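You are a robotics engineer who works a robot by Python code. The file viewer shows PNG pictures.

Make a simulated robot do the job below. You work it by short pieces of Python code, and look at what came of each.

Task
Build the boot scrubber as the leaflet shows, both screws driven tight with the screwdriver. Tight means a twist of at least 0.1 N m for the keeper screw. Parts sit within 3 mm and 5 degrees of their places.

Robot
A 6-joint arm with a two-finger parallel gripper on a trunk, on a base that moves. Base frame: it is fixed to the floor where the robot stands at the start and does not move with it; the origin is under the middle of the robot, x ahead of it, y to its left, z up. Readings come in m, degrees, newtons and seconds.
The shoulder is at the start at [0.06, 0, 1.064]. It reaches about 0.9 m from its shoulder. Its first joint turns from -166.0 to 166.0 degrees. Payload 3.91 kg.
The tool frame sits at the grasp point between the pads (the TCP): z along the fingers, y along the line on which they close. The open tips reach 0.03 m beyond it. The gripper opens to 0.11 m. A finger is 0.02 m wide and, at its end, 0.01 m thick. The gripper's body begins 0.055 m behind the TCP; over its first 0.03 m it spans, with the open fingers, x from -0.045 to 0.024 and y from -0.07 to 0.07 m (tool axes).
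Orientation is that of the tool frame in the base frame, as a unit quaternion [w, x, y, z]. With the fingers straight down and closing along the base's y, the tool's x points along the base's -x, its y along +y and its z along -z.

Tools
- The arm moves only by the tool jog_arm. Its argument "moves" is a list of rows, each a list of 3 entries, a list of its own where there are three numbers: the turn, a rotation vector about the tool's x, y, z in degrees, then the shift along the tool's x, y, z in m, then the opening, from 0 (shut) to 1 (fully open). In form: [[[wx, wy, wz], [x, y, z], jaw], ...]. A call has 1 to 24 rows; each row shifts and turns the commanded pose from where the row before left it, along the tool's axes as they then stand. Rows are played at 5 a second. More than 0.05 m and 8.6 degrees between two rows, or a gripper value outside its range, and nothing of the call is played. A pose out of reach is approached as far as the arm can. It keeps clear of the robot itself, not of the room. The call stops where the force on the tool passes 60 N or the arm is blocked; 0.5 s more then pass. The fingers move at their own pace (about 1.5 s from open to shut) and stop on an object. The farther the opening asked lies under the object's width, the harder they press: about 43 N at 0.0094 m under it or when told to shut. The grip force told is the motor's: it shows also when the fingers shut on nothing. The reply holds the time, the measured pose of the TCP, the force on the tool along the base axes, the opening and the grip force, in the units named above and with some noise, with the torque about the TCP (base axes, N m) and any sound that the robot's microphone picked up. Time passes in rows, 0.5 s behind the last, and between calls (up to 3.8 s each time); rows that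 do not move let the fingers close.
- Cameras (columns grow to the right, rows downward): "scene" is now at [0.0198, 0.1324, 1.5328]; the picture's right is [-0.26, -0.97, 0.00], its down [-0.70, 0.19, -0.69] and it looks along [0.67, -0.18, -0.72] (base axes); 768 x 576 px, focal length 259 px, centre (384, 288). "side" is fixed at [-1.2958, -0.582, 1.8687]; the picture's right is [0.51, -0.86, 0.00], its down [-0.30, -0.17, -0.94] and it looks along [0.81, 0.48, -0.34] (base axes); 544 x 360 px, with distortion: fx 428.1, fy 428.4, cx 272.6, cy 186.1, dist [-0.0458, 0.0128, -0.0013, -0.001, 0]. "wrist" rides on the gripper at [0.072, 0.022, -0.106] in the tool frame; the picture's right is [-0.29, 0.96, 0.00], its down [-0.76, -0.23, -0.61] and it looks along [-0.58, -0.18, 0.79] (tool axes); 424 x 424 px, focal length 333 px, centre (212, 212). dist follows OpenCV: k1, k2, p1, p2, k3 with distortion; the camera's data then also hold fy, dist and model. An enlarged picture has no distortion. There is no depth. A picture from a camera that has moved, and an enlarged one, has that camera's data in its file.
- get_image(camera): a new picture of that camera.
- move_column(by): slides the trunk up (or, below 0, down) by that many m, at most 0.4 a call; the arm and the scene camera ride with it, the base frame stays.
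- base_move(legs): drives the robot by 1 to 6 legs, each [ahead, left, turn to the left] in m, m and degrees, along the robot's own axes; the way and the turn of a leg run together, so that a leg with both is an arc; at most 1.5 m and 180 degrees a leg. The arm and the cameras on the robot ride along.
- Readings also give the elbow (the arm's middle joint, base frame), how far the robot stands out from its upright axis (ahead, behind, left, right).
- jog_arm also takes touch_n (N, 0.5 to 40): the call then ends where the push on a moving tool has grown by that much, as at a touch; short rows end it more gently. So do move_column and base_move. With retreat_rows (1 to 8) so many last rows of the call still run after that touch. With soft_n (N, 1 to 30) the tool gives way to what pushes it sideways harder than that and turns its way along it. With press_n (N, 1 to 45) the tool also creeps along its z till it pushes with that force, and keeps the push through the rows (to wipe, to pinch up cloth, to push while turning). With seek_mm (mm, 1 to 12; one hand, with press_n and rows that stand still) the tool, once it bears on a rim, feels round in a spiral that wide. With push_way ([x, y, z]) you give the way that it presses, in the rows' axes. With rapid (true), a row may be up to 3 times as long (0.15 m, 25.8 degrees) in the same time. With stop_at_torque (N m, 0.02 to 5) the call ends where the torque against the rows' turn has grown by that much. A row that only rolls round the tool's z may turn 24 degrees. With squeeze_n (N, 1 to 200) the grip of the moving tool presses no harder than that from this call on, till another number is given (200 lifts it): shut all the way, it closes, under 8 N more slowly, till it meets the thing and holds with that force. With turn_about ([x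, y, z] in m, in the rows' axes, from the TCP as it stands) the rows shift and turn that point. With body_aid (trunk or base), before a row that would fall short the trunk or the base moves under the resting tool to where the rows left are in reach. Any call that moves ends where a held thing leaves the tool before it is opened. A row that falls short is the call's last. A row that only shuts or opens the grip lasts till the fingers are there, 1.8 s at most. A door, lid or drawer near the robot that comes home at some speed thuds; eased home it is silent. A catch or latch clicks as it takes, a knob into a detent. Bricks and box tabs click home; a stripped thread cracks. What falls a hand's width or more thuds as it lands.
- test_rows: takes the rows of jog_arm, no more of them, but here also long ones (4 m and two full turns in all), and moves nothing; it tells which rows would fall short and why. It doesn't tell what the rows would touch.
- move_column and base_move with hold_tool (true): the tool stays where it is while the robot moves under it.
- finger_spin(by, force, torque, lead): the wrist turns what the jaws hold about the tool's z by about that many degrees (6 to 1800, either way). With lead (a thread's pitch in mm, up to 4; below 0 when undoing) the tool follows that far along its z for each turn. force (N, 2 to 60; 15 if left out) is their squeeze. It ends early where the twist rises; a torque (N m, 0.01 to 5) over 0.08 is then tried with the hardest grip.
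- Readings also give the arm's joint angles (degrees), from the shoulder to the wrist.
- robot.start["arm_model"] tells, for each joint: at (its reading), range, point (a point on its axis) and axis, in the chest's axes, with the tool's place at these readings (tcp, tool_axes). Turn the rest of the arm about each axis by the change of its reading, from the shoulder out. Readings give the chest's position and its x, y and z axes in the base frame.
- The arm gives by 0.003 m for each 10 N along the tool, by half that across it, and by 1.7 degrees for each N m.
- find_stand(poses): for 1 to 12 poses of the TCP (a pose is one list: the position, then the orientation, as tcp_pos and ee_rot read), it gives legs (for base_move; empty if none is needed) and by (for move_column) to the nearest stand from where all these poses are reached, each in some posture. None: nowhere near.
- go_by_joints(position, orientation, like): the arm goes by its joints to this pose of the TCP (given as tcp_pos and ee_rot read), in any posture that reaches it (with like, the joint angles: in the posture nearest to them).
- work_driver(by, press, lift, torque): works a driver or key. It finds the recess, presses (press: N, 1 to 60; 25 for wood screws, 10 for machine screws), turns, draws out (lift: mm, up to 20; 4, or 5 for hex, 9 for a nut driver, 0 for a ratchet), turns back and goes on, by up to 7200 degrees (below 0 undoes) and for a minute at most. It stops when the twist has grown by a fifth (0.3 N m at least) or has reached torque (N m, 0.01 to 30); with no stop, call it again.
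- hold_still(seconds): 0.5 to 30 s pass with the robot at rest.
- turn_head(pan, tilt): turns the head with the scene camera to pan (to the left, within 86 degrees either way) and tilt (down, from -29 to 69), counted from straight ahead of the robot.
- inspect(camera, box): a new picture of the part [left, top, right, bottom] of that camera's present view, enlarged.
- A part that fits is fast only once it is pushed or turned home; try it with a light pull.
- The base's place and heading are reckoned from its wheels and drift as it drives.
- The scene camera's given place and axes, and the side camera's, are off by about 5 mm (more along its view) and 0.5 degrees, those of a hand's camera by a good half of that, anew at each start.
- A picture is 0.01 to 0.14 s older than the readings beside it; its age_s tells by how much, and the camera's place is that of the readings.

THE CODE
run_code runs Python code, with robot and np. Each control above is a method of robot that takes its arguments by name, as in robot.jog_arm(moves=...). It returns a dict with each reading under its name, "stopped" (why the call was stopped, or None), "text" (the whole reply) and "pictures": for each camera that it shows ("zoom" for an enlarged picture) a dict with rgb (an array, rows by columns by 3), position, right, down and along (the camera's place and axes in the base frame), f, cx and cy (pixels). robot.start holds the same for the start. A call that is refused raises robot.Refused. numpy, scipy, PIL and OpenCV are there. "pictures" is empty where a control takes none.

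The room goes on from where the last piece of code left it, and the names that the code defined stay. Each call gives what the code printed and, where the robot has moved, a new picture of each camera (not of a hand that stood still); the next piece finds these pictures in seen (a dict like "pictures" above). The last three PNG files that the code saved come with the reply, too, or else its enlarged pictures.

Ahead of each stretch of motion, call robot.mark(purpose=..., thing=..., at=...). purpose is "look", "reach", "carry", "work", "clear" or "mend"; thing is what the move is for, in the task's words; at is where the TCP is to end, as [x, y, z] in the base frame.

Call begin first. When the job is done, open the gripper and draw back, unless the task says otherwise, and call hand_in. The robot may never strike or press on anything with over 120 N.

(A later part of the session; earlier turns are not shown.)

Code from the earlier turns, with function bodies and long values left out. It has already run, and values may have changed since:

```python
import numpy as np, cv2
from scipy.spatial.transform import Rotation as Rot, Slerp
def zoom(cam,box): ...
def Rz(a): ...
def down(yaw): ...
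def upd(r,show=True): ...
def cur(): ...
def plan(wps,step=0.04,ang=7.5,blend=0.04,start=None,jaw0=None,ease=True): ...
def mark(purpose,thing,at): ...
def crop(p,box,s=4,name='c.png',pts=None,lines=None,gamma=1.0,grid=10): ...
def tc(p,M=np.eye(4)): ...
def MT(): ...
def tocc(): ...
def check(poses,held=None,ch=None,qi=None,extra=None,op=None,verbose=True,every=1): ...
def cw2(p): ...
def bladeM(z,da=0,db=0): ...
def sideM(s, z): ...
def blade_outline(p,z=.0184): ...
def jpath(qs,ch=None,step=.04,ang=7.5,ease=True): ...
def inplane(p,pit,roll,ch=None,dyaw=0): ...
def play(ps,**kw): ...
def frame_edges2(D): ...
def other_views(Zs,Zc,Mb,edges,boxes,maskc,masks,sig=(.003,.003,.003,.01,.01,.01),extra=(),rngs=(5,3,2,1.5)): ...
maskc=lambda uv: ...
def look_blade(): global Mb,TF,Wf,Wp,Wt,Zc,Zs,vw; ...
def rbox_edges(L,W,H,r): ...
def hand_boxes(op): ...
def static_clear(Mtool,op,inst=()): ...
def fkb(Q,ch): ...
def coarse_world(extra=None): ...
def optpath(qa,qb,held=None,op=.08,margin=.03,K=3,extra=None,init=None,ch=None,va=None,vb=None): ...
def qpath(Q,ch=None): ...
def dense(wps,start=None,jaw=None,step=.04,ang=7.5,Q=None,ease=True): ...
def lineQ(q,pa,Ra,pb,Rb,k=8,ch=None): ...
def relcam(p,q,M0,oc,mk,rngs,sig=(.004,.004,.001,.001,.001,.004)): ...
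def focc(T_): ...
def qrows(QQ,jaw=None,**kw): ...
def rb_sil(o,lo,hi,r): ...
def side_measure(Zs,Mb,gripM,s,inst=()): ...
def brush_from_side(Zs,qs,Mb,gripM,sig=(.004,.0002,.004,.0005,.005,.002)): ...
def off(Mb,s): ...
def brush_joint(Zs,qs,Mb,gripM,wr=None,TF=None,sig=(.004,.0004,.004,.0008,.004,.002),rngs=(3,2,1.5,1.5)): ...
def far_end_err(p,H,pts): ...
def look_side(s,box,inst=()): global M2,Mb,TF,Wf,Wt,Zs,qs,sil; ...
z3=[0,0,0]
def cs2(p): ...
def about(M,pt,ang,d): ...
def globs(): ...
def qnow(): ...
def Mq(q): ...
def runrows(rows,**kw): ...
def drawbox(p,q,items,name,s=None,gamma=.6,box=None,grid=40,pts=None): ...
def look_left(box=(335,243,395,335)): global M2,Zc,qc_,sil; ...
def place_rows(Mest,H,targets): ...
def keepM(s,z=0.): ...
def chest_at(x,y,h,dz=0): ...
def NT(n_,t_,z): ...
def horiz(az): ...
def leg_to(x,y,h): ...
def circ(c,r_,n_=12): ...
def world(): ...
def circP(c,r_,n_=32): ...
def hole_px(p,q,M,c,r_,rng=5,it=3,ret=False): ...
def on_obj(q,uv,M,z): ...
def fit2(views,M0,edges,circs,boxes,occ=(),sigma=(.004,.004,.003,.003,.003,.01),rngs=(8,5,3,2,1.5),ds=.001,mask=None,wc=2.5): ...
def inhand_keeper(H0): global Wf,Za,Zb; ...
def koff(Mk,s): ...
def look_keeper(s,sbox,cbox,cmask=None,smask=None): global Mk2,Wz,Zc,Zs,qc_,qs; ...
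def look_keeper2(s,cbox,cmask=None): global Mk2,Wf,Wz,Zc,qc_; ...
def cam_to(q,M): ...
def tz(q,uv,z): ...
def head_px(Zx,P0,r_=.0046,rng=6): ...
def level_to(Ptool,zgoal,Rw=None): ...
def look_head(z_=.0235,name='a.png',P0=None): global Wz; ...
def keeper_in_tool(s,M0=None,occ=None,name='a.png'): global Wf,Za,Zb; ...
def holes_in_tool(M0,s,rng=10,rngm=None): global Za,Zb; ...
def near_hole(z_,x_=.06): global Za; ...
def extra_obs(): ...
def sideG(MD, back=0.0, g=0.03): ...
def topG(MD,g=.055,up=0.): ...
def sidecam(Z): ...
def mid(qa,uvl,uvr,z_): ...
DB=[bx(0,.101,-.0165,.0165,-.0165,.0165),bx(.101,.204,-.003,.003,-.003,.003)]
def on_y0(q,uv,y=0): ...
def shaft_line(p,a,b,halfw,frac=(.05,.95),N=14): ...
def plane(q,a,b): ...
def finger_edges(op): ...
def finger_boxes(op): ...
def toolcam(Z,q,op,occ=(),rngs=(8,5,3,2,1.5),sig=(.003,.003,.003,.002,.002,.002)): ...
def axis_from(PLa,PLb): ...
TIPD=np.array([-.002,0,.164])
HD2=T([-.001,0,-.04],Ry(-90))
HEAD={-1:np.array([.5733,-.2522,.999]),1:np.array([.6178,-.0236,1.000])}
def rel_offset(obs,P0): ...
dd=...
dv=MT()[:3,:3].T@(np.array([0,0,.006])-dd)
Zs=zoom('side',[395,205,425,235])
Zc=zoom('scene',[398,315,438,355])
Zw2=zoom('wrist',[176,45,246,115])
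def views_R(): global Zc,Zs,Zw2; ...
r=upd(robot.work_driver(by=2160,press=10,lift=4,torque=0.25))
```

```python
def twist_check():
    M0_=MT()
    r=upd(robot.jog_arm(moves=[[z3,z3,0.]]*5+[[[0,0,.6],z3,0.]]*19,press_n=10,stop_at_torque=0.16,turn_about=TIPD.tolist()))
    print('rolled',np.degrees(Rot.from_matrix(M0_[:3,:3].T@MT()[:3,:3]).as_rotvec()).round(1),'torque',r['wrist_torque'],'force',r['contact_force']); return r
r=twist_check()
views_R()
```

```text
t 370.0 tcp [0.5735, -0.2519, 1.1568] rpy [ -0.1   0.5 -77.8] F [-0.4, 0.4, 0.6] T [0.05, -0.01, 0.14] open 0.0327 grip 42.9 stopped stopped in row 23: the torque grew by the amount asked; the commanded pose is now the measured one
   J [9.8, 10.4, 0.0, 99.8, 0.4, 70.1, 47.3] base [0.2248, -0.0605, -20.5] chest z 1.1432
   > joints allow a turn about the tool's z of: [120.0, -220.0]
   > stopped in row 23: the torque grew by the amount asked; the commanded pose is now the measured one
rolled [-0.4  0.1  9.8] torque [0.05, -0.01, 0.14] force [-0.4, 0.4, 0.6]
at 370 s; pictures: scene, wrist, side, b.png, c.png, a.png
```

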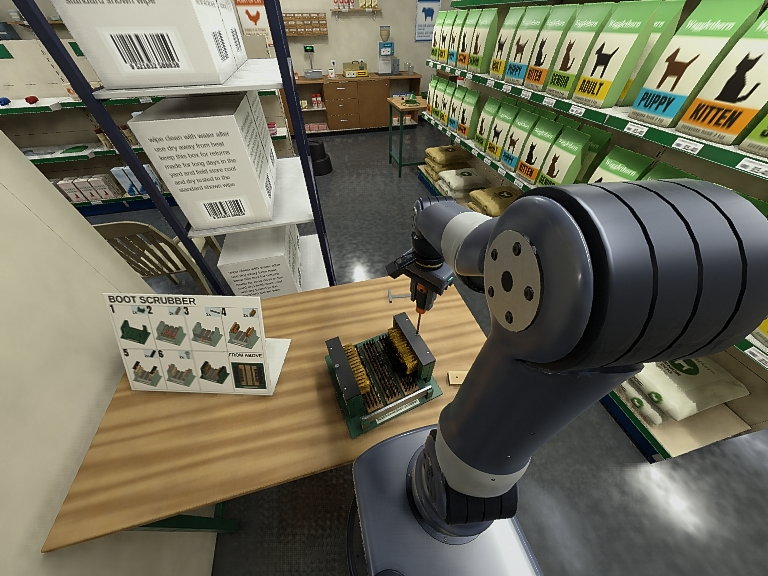

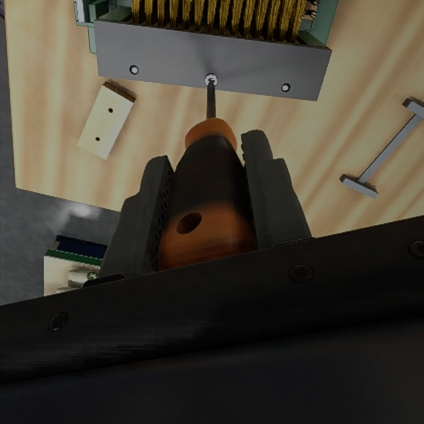

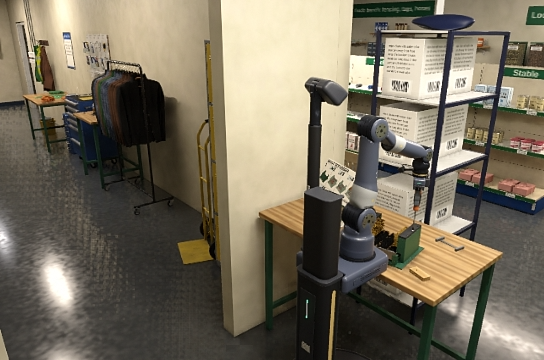

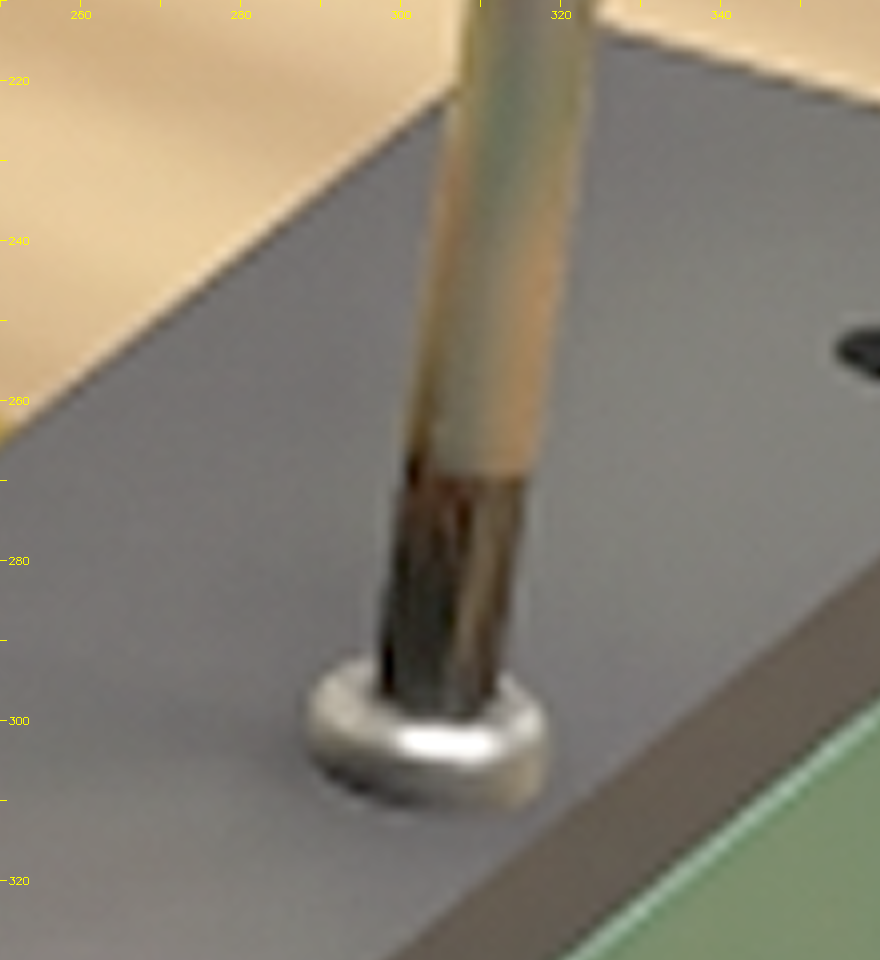

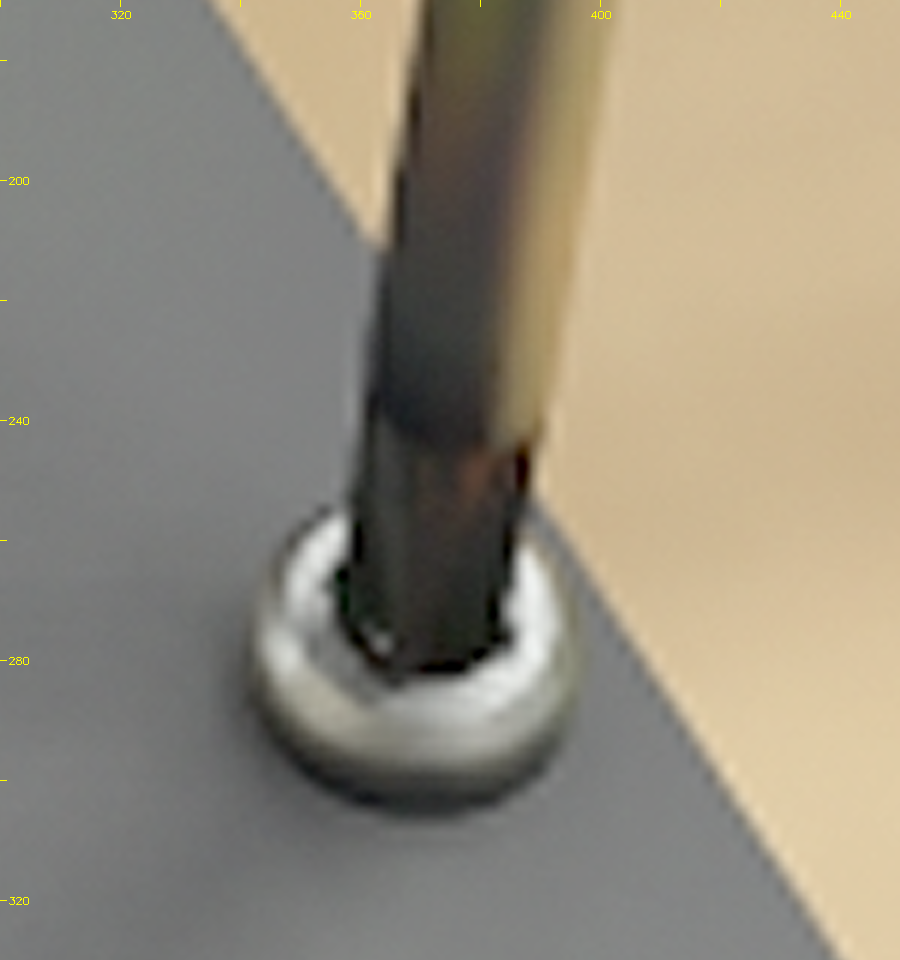

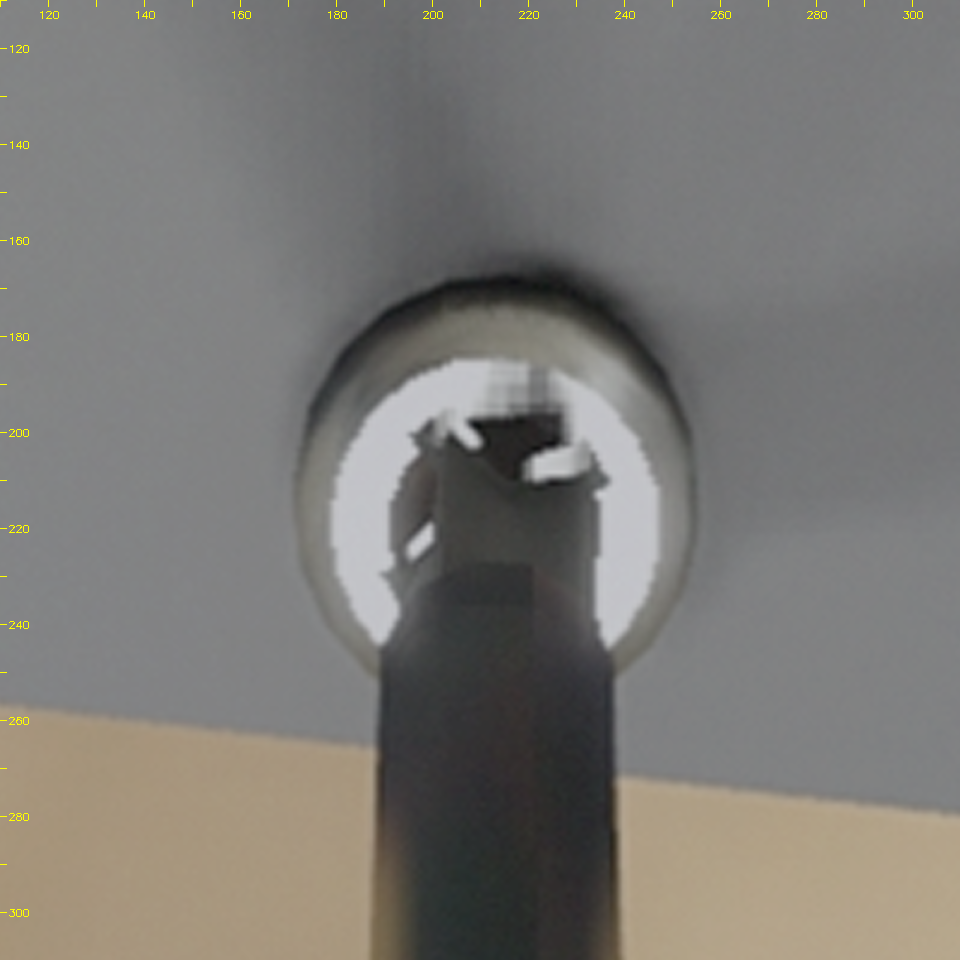

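```python
p_,R_=cur(); Rg=down(-11); pg=HEAD[1]+[0,0,.009]-Rg@TIPD
mark('carry','screwdriver',pg.round(3).tolist())
R1=R_@Rz(-4)
pp=[(p_,R1,0.),(p_+[0,0,.008],R1,0.)]
pp+=plan([(p_+[0,0,.04],R1,0.),(pg+[0,0,.025],Rg,0.),(pg,Rg,0.)],.04,7.5,.02,start=pp[-1][:2])
Q=check(pp[2:],held=(HD2,DB),op=.033,extra=extra_obs())
r=play(pp)
def views_L():
    global Zs,Zc,Zw2
    Zs=zoom('side',[360,195,390,225]); crop(Zs,(0,0,544,358),2,'b.png',gamma=.6,grid=20)
    Zc=zoom('scene',[322,345,362,385]); crop(Zc,(200,120,480,400),3.5,'c.png',gamma=.6,grid=20)
    Zw2=zoom('wrist',[176,45,246,115]); crop(Zw2,(110,110,310,310),4.8,'a.png',gamma=.6)
views_L()
```

```text
rows 12 ik err max 0.0 J min [-31.   5.   0.  96.  -0.  73.  21.] max [10.  9.  0. 99.  0. 77. 44.] end [-31.   9.   0.  98.  -0.  73.  21.] maxstep 5.0
   {('held', 'frame'): (0.027, 11), ('held', 'inR'): (0.0391, 0), ('held', 'inL'): (0.0287, 11), ('held', 'kR'): (0.0296, 0), ('held', 'kL'): (0.019, 11), ('held', 'scL'): (0.0083, 11), ('held', 'scR'): (0.0189, 0)}
t 373.3 tcp [0.6186, -0.0235, 1.1732] rpy [ -0.    0.3 -11. ] F [0.5, -1.0, -0.7] T [-0.02, -0.01, 0.02] open 0.0327 grip 43.3 stopped None
   J [-30.2, 9.7, 0.0, 97.6, 0.2, 72.9, 20.7] base [0.2247, -0.0605, -20.5] chest z 1.1434
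   > joints allow a turn about the tool's z of: [150.0, -190.0]
at 373 s; pictures: scene, wrist, side, b.png, c.png, a.png
```

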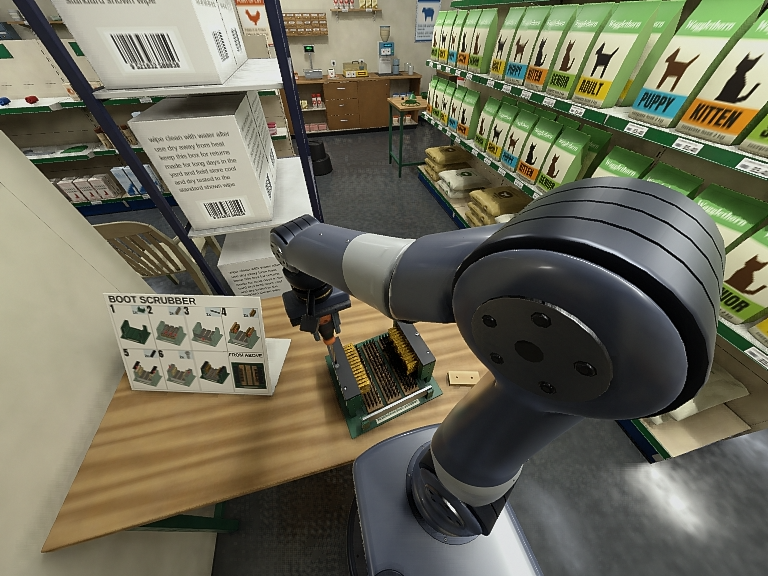

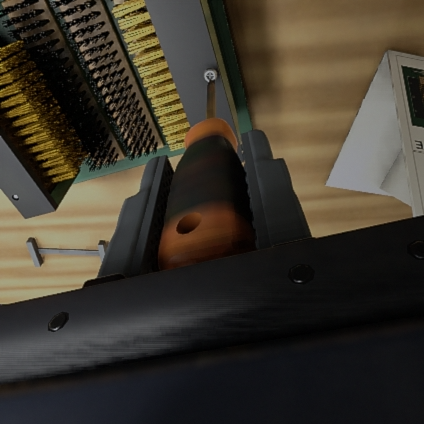

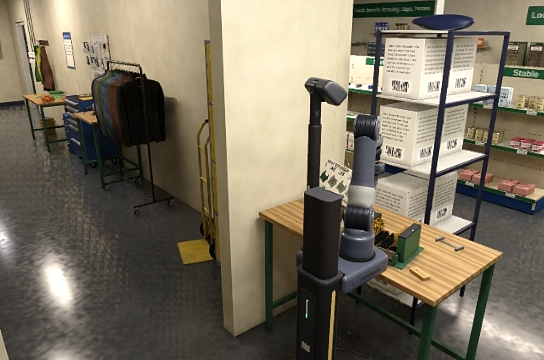

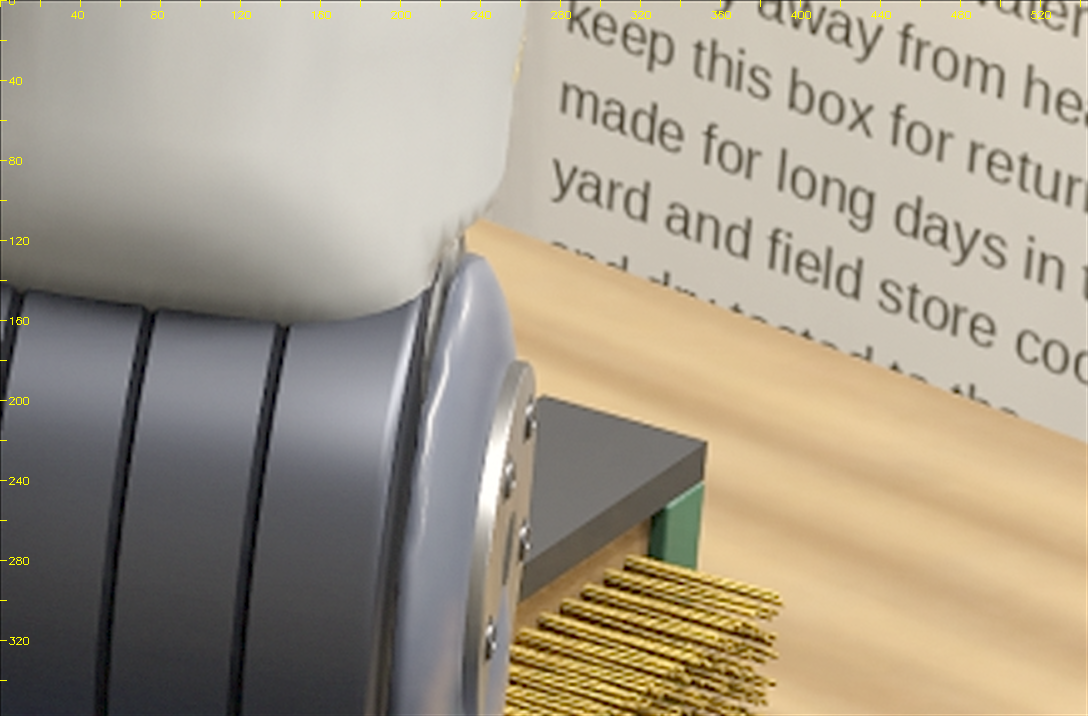

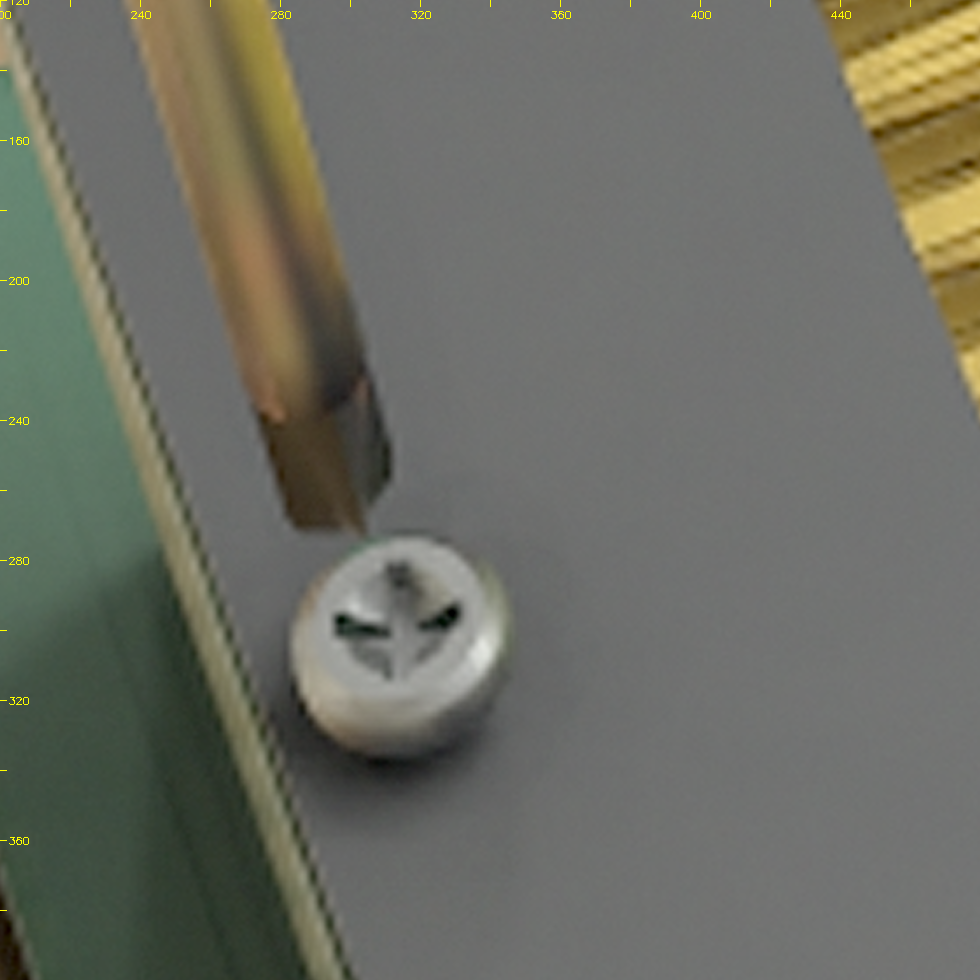

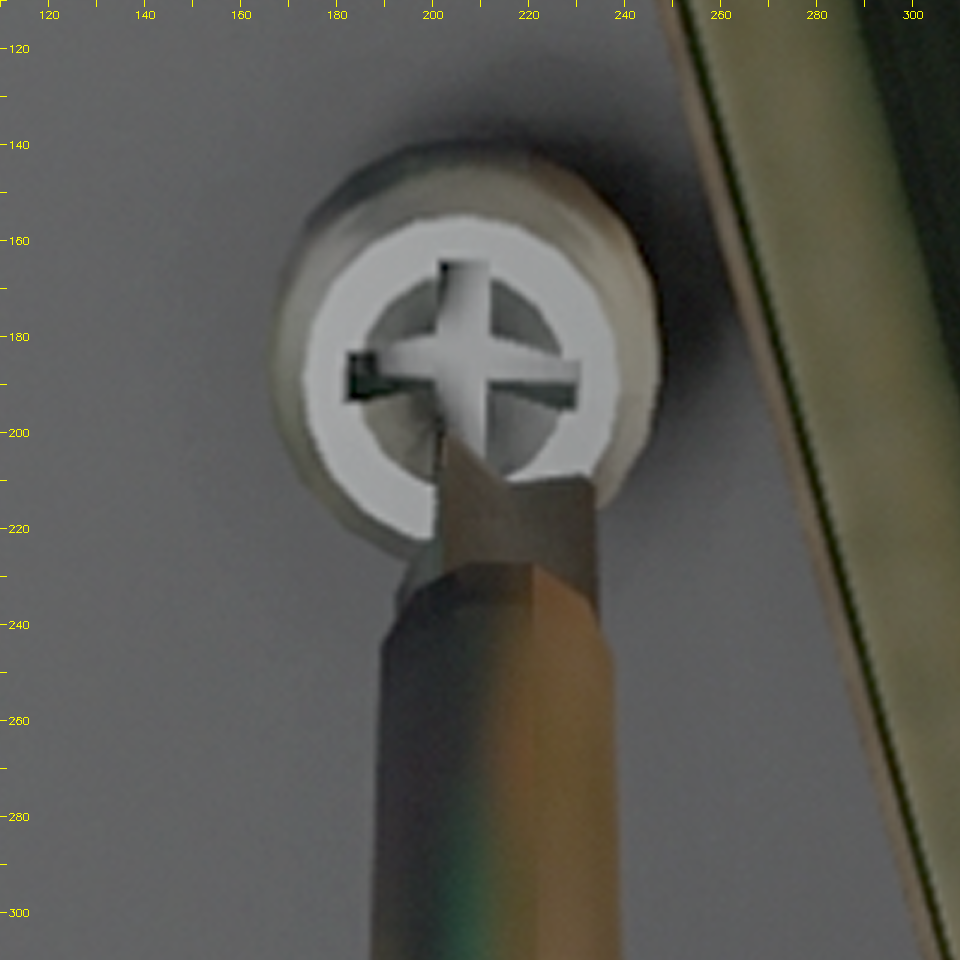

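```python
dd=rel_offset([(cs2(Zc),(298,263),(313,297)),(cam_to(tc(Zw2),MT()),(214,220.5),(206,188.5))],HEAD[1])
Pt=tz(tc(Zw2),(214,220.5),.164); Ph=tz(tc(Zw2),(206,188.5),.164+.0095); print(Pt,Ph)
dv=Ph-Pt-MT()[:3,:3].T@[0,0,-.006]; print(dv)
r=upd(robot.jog_arm(moves=[[z3,(dv*[.8,.8,1]).round(5).tolist(),0.]]))
def views_L():
    global Zc,Zw2
    Zc=zoom('scene',[322,345,362,385]); crop(Zc,(240,200,400,360),6,'c.png',gamma=.6,grid=20)
    Zw2=zoom('wrist',[176,45,246,115]); crop(Zw2,(110,110,310,310),4.8,'a.png',gamma=.6)
views_L()
```

```text
tip-head mm [ 1.46  0.46 10.73] res [ 0.01 -0.01  0.01 -0.01]
[-0.0018 -0.0002  0.164 ] [-0.0001 -0.0008  0.1735]
[ 0.0017 -0.0006  0.0035]
t 373.7 tcp [0.6162, -0.0243, 1.1693] rpy [ -0.    0.3 -11. ] F [-1.2, -0.6, -0.5] T [0.01, 0.0, 0.0] open 0.0327 grip 42.5 stopped None
   J [-30.2, 9.8, 0.0, 98.3, 0.2, 72.2, 20.7] base [0.2247, -0.0605, -20.5] chest z 1.1434
   > joints allow a turn about the tool's z of: [150.0, -190.0]
at 374 s; pictures: scene, wrist, side, c.png, a.png
```

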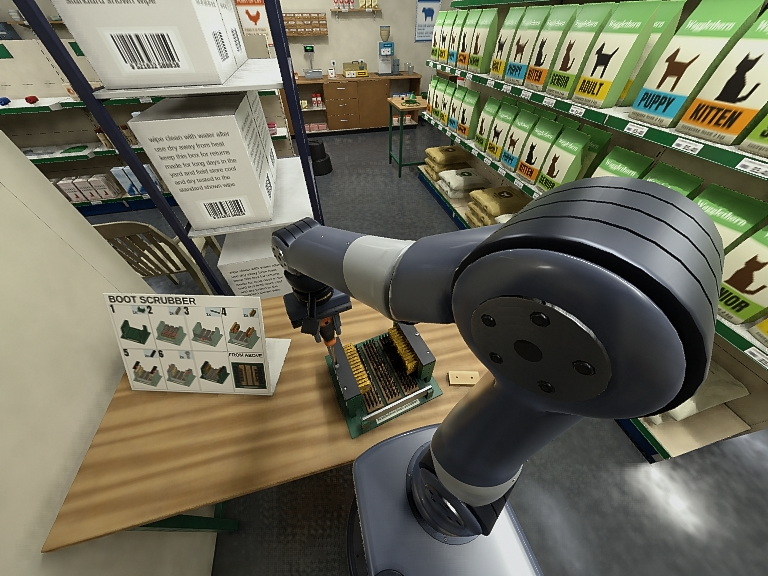

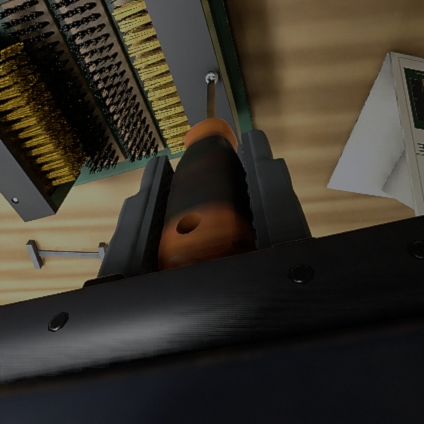

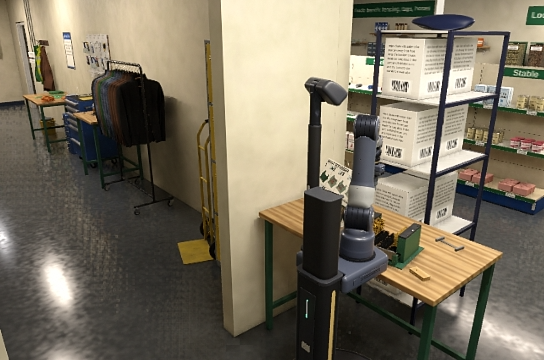

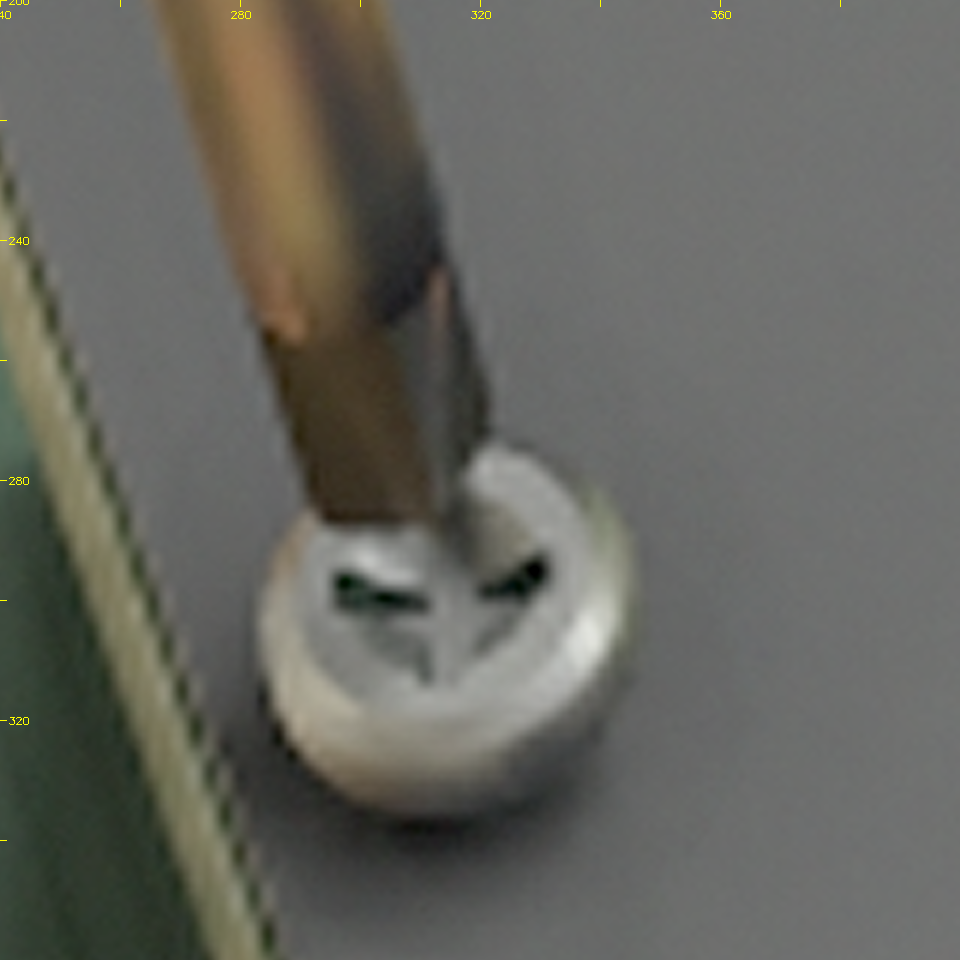

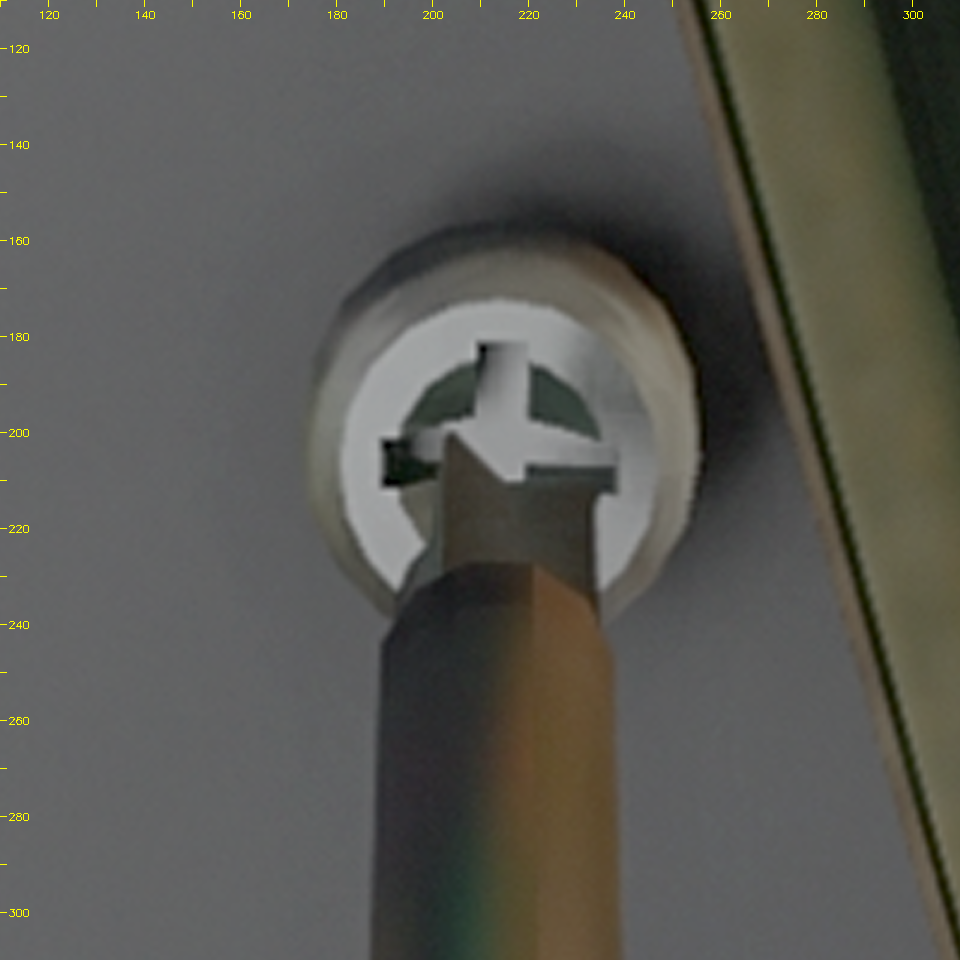

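```python
mark('work','screw',(cur()[0]-[0,0,.012]).round(3).tolist())
r=upd(robot.work_driver(by=2880,press=10,lift=4,torque=0.25)); print(r['text'][-200:])
views_L()
```

```text
t 431.9 tcp [0.6179, -0.0234, 1.1657] rpy [  -0.3    0.4 -114.8] F [-0.3, -0.5, -0.9] T [0.04, -0.01, 0.02] open 0.0324 grip 42.9 stopped None
   J [-29.9, 10.1, 0.0, 98.8, 0.6, 70.9, 123.9] base [0.2247, -0.0605, -20.5] chest z 1.1434
   > turned: 708.0
[0.415, 0.296, 0.296, 0.296]
chest position: [0.2246, -0.061, 1.1434]
chest axes: [[0.9367, -0.35, -0.0003], [0.35, 0.9367, -0.0007], [0.0005, 0.0006, 1.0]]
head pan, tilt: [-15.1, 46.1]
turned: 708.0
at 432 s; pictures: scene, wrist, side, c.png, a.png
```

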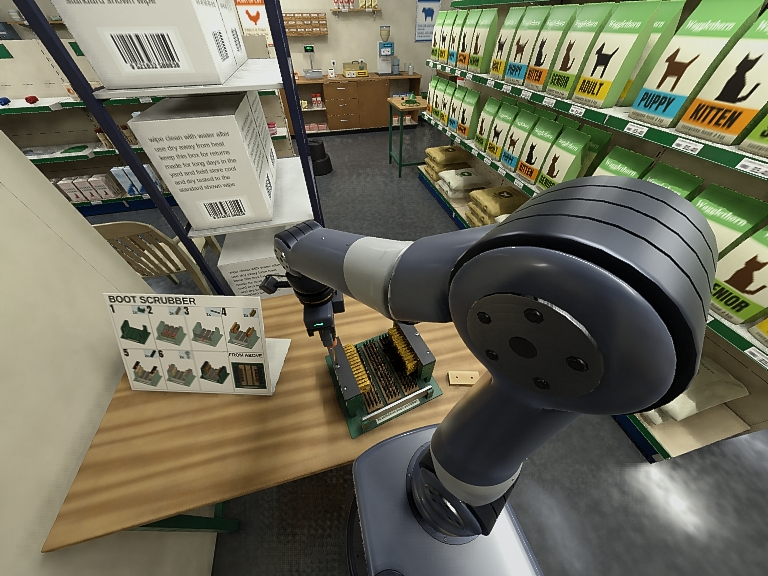

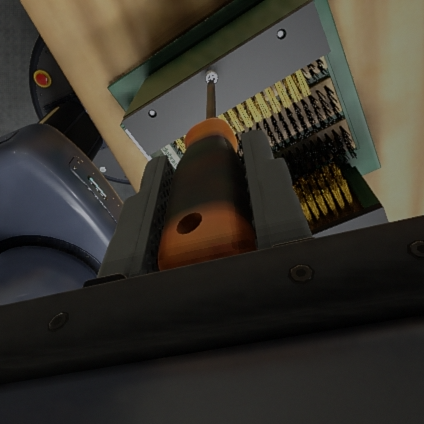

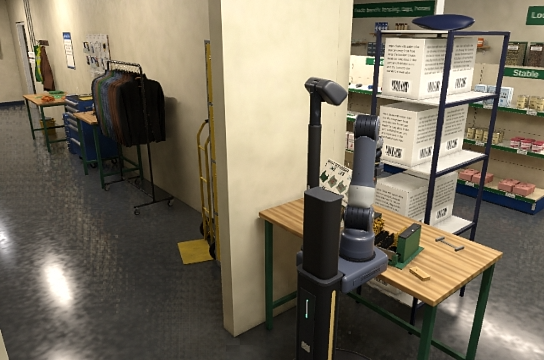

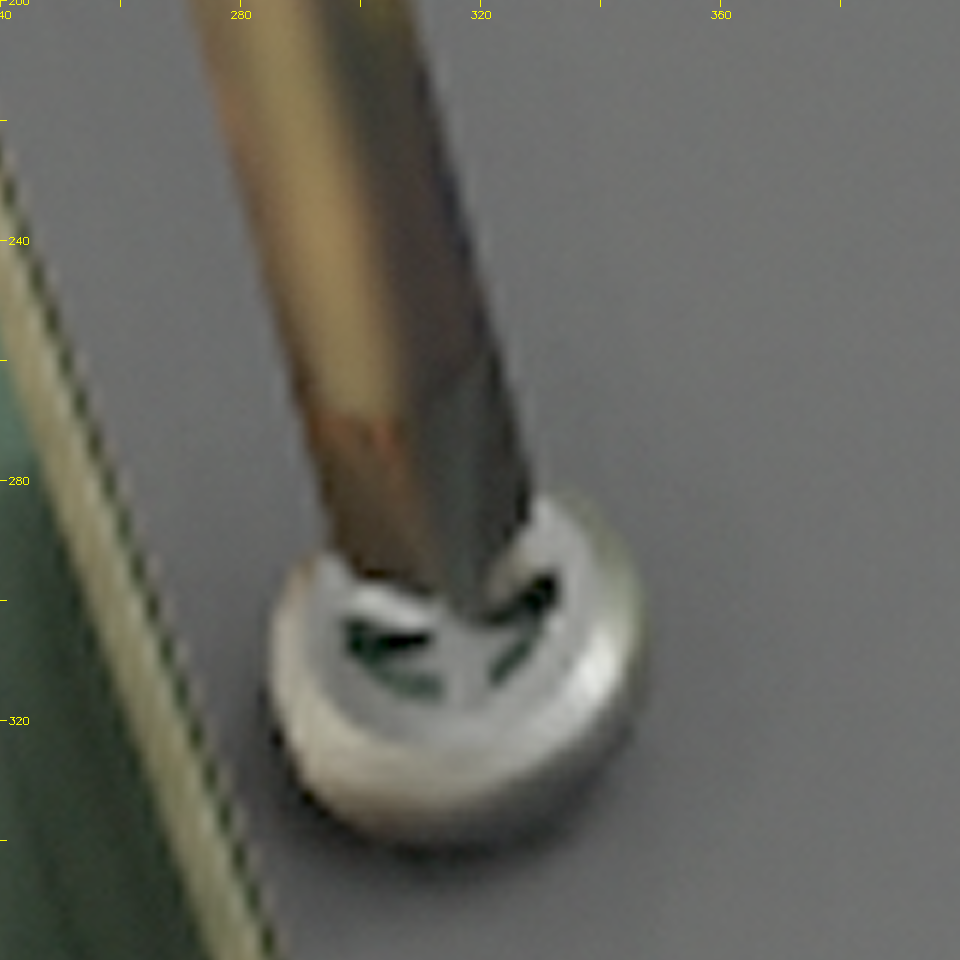

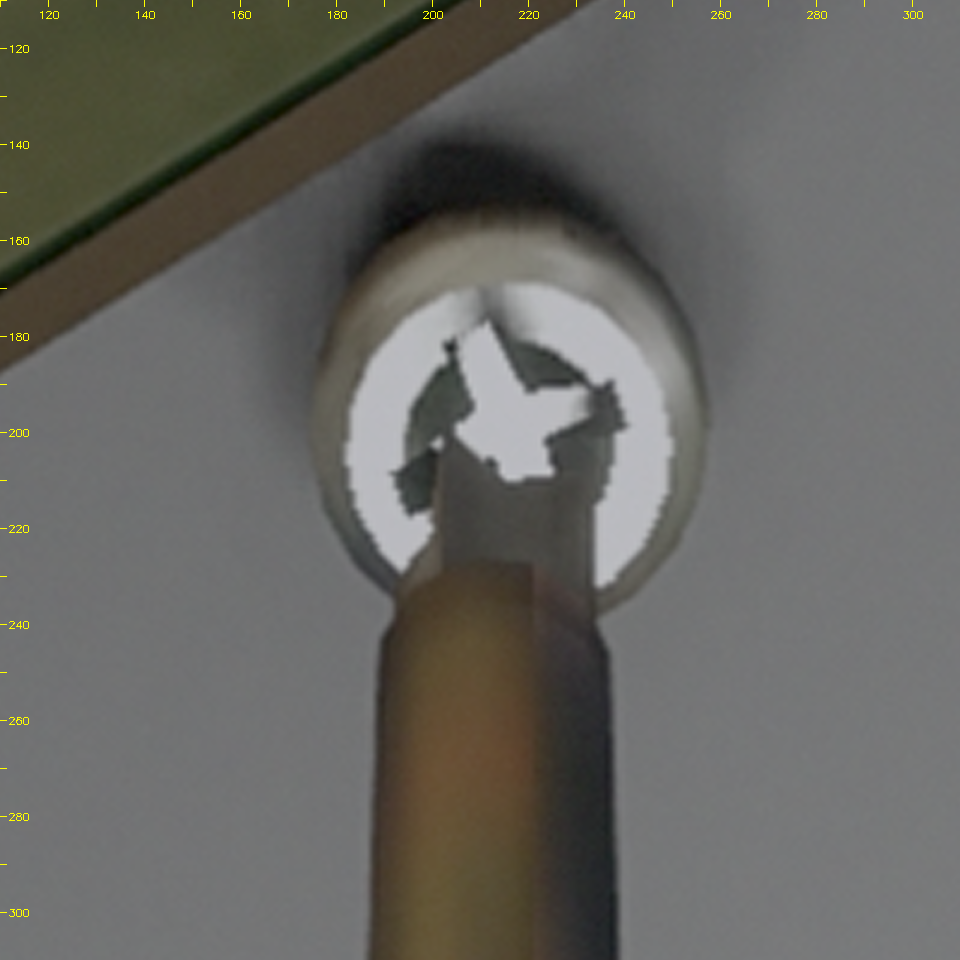

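```python
r=upd(robot.work_driver(by=2160,press=10,lift=4,torque=0.25)); print(r['text'][-200:])
views_L()
```

```text
t 478.0 tcp [0.6186, -0.0233, 1.1563] rpy [-0.2  0.7 21. ] F [0.2, -1.1, 1.0] T [-0.03, 0.01, 0.0] open 0.033 grip 42.8 stopped the twist has grown
   J [-30.5, 11.3, 0.0, 98.9, -0.4, 70.6, -10.8] base [0.2247, -0.0605, -20.5] chest z 1.1433
   > turned: 782.0
   > stopped: the twist has grown
t position: [0.2245, -0.061, 1.1433]
chest axes: [[0.9367, -0.3501, -0.0002], [0.3501, 0.9367, -0.0007], [0.0004, 0.0006, 1.0]]
head pan, tilt: [-15.1, 46.1]
turned: 782.0
stopped: the twist has grown
at 478 s; pictures: scene, wrist, side, c.png, a.png
```

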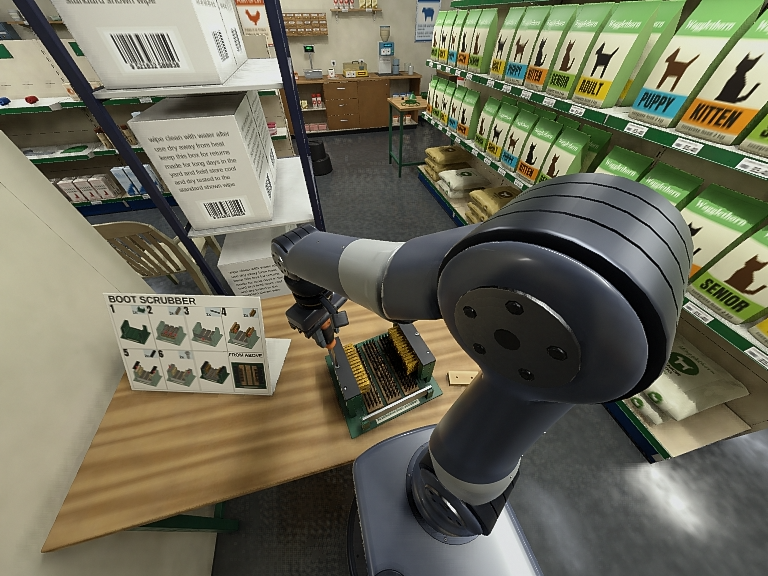

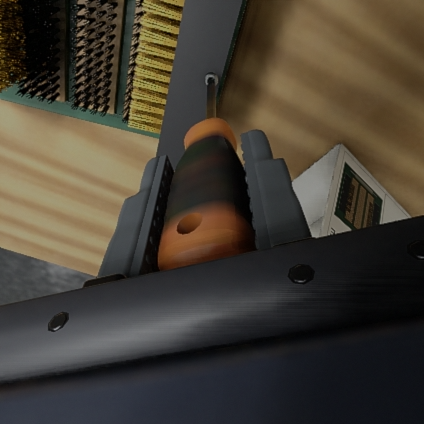

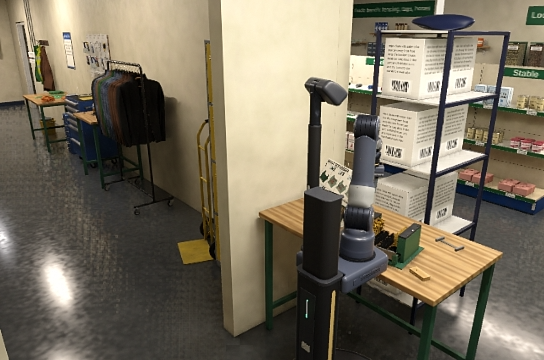

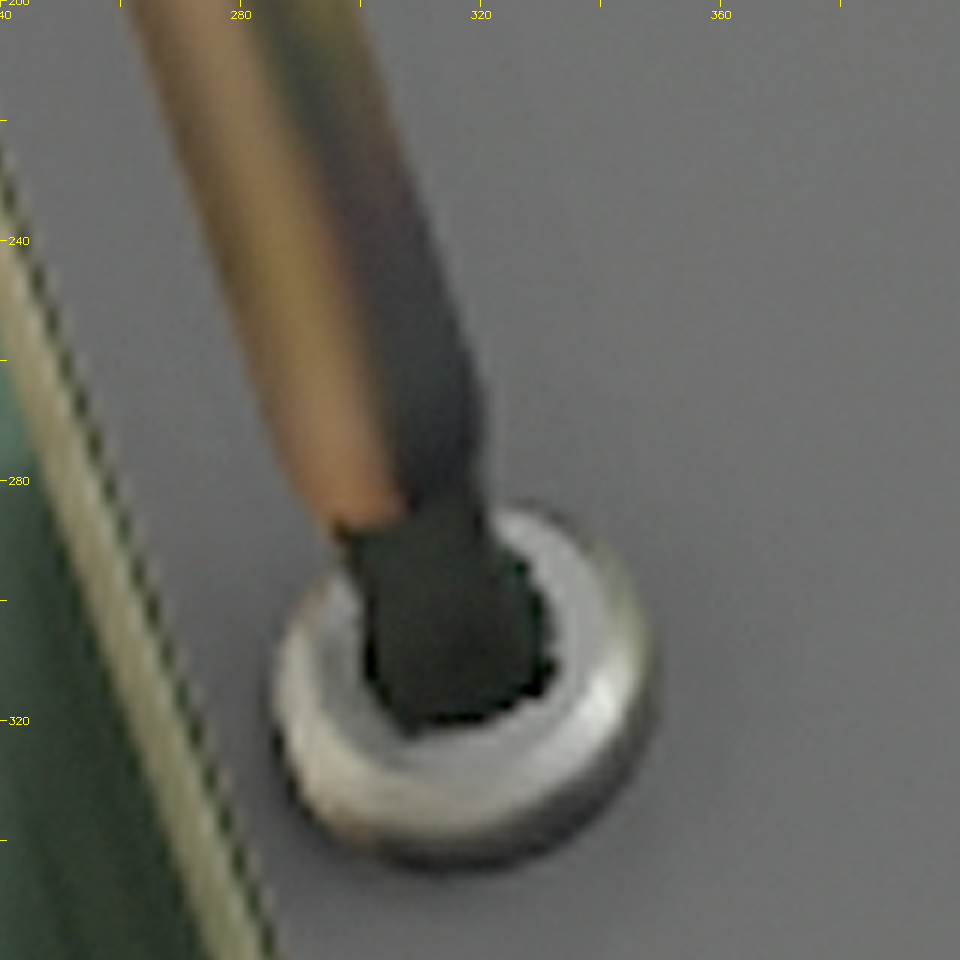

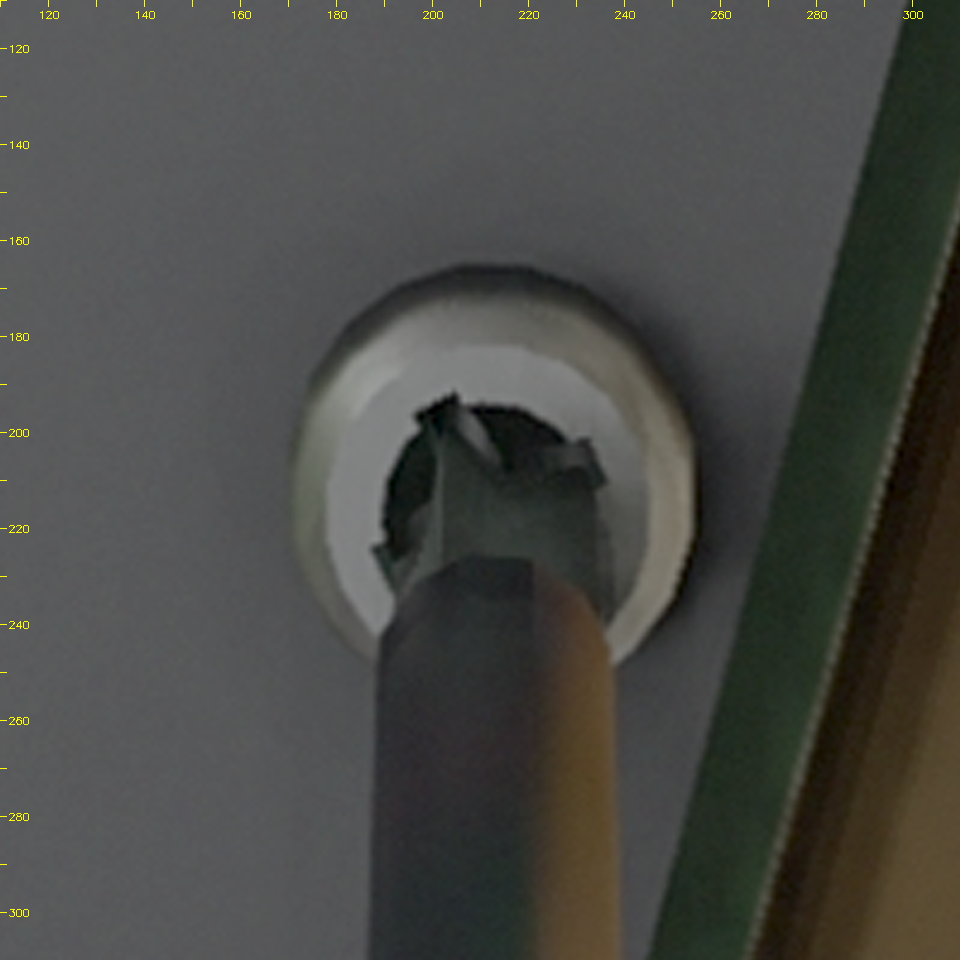

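```python
Zc0=Zc
r=twist_check()
views_L()
```

```text
t 482.0 tcp [0.6193, -0.0228, 1.1572] rpy [-0.1  0.7 15.6] F [-0.1, 0.4, 1.2] T [0.04, -0.02, 0.08] open 0.033 grip 43.2 stopped stopped in row 16: the torque grew by the amount asked; the commanded pose is now the measured one
   J [-30.3, 11.1, 0.0, 99.1, -0.1, 70.4, -5.9] base [0.2247, -0.0605, -20.5] chest z 1.1433
   > joints allow a turn about the tool's z of: [170.0, -160.0]
   > stopped in row 16: the torque grew by the amount asked; the commanded pose is now the measured one
rolled [-0.1 -0.   5.3] torque [0.04, -0.02, 0.08] force [-0.1, 0.4, 1.2]
at 482 s; pictures: scene, wrist, side, c.png, a.png
```

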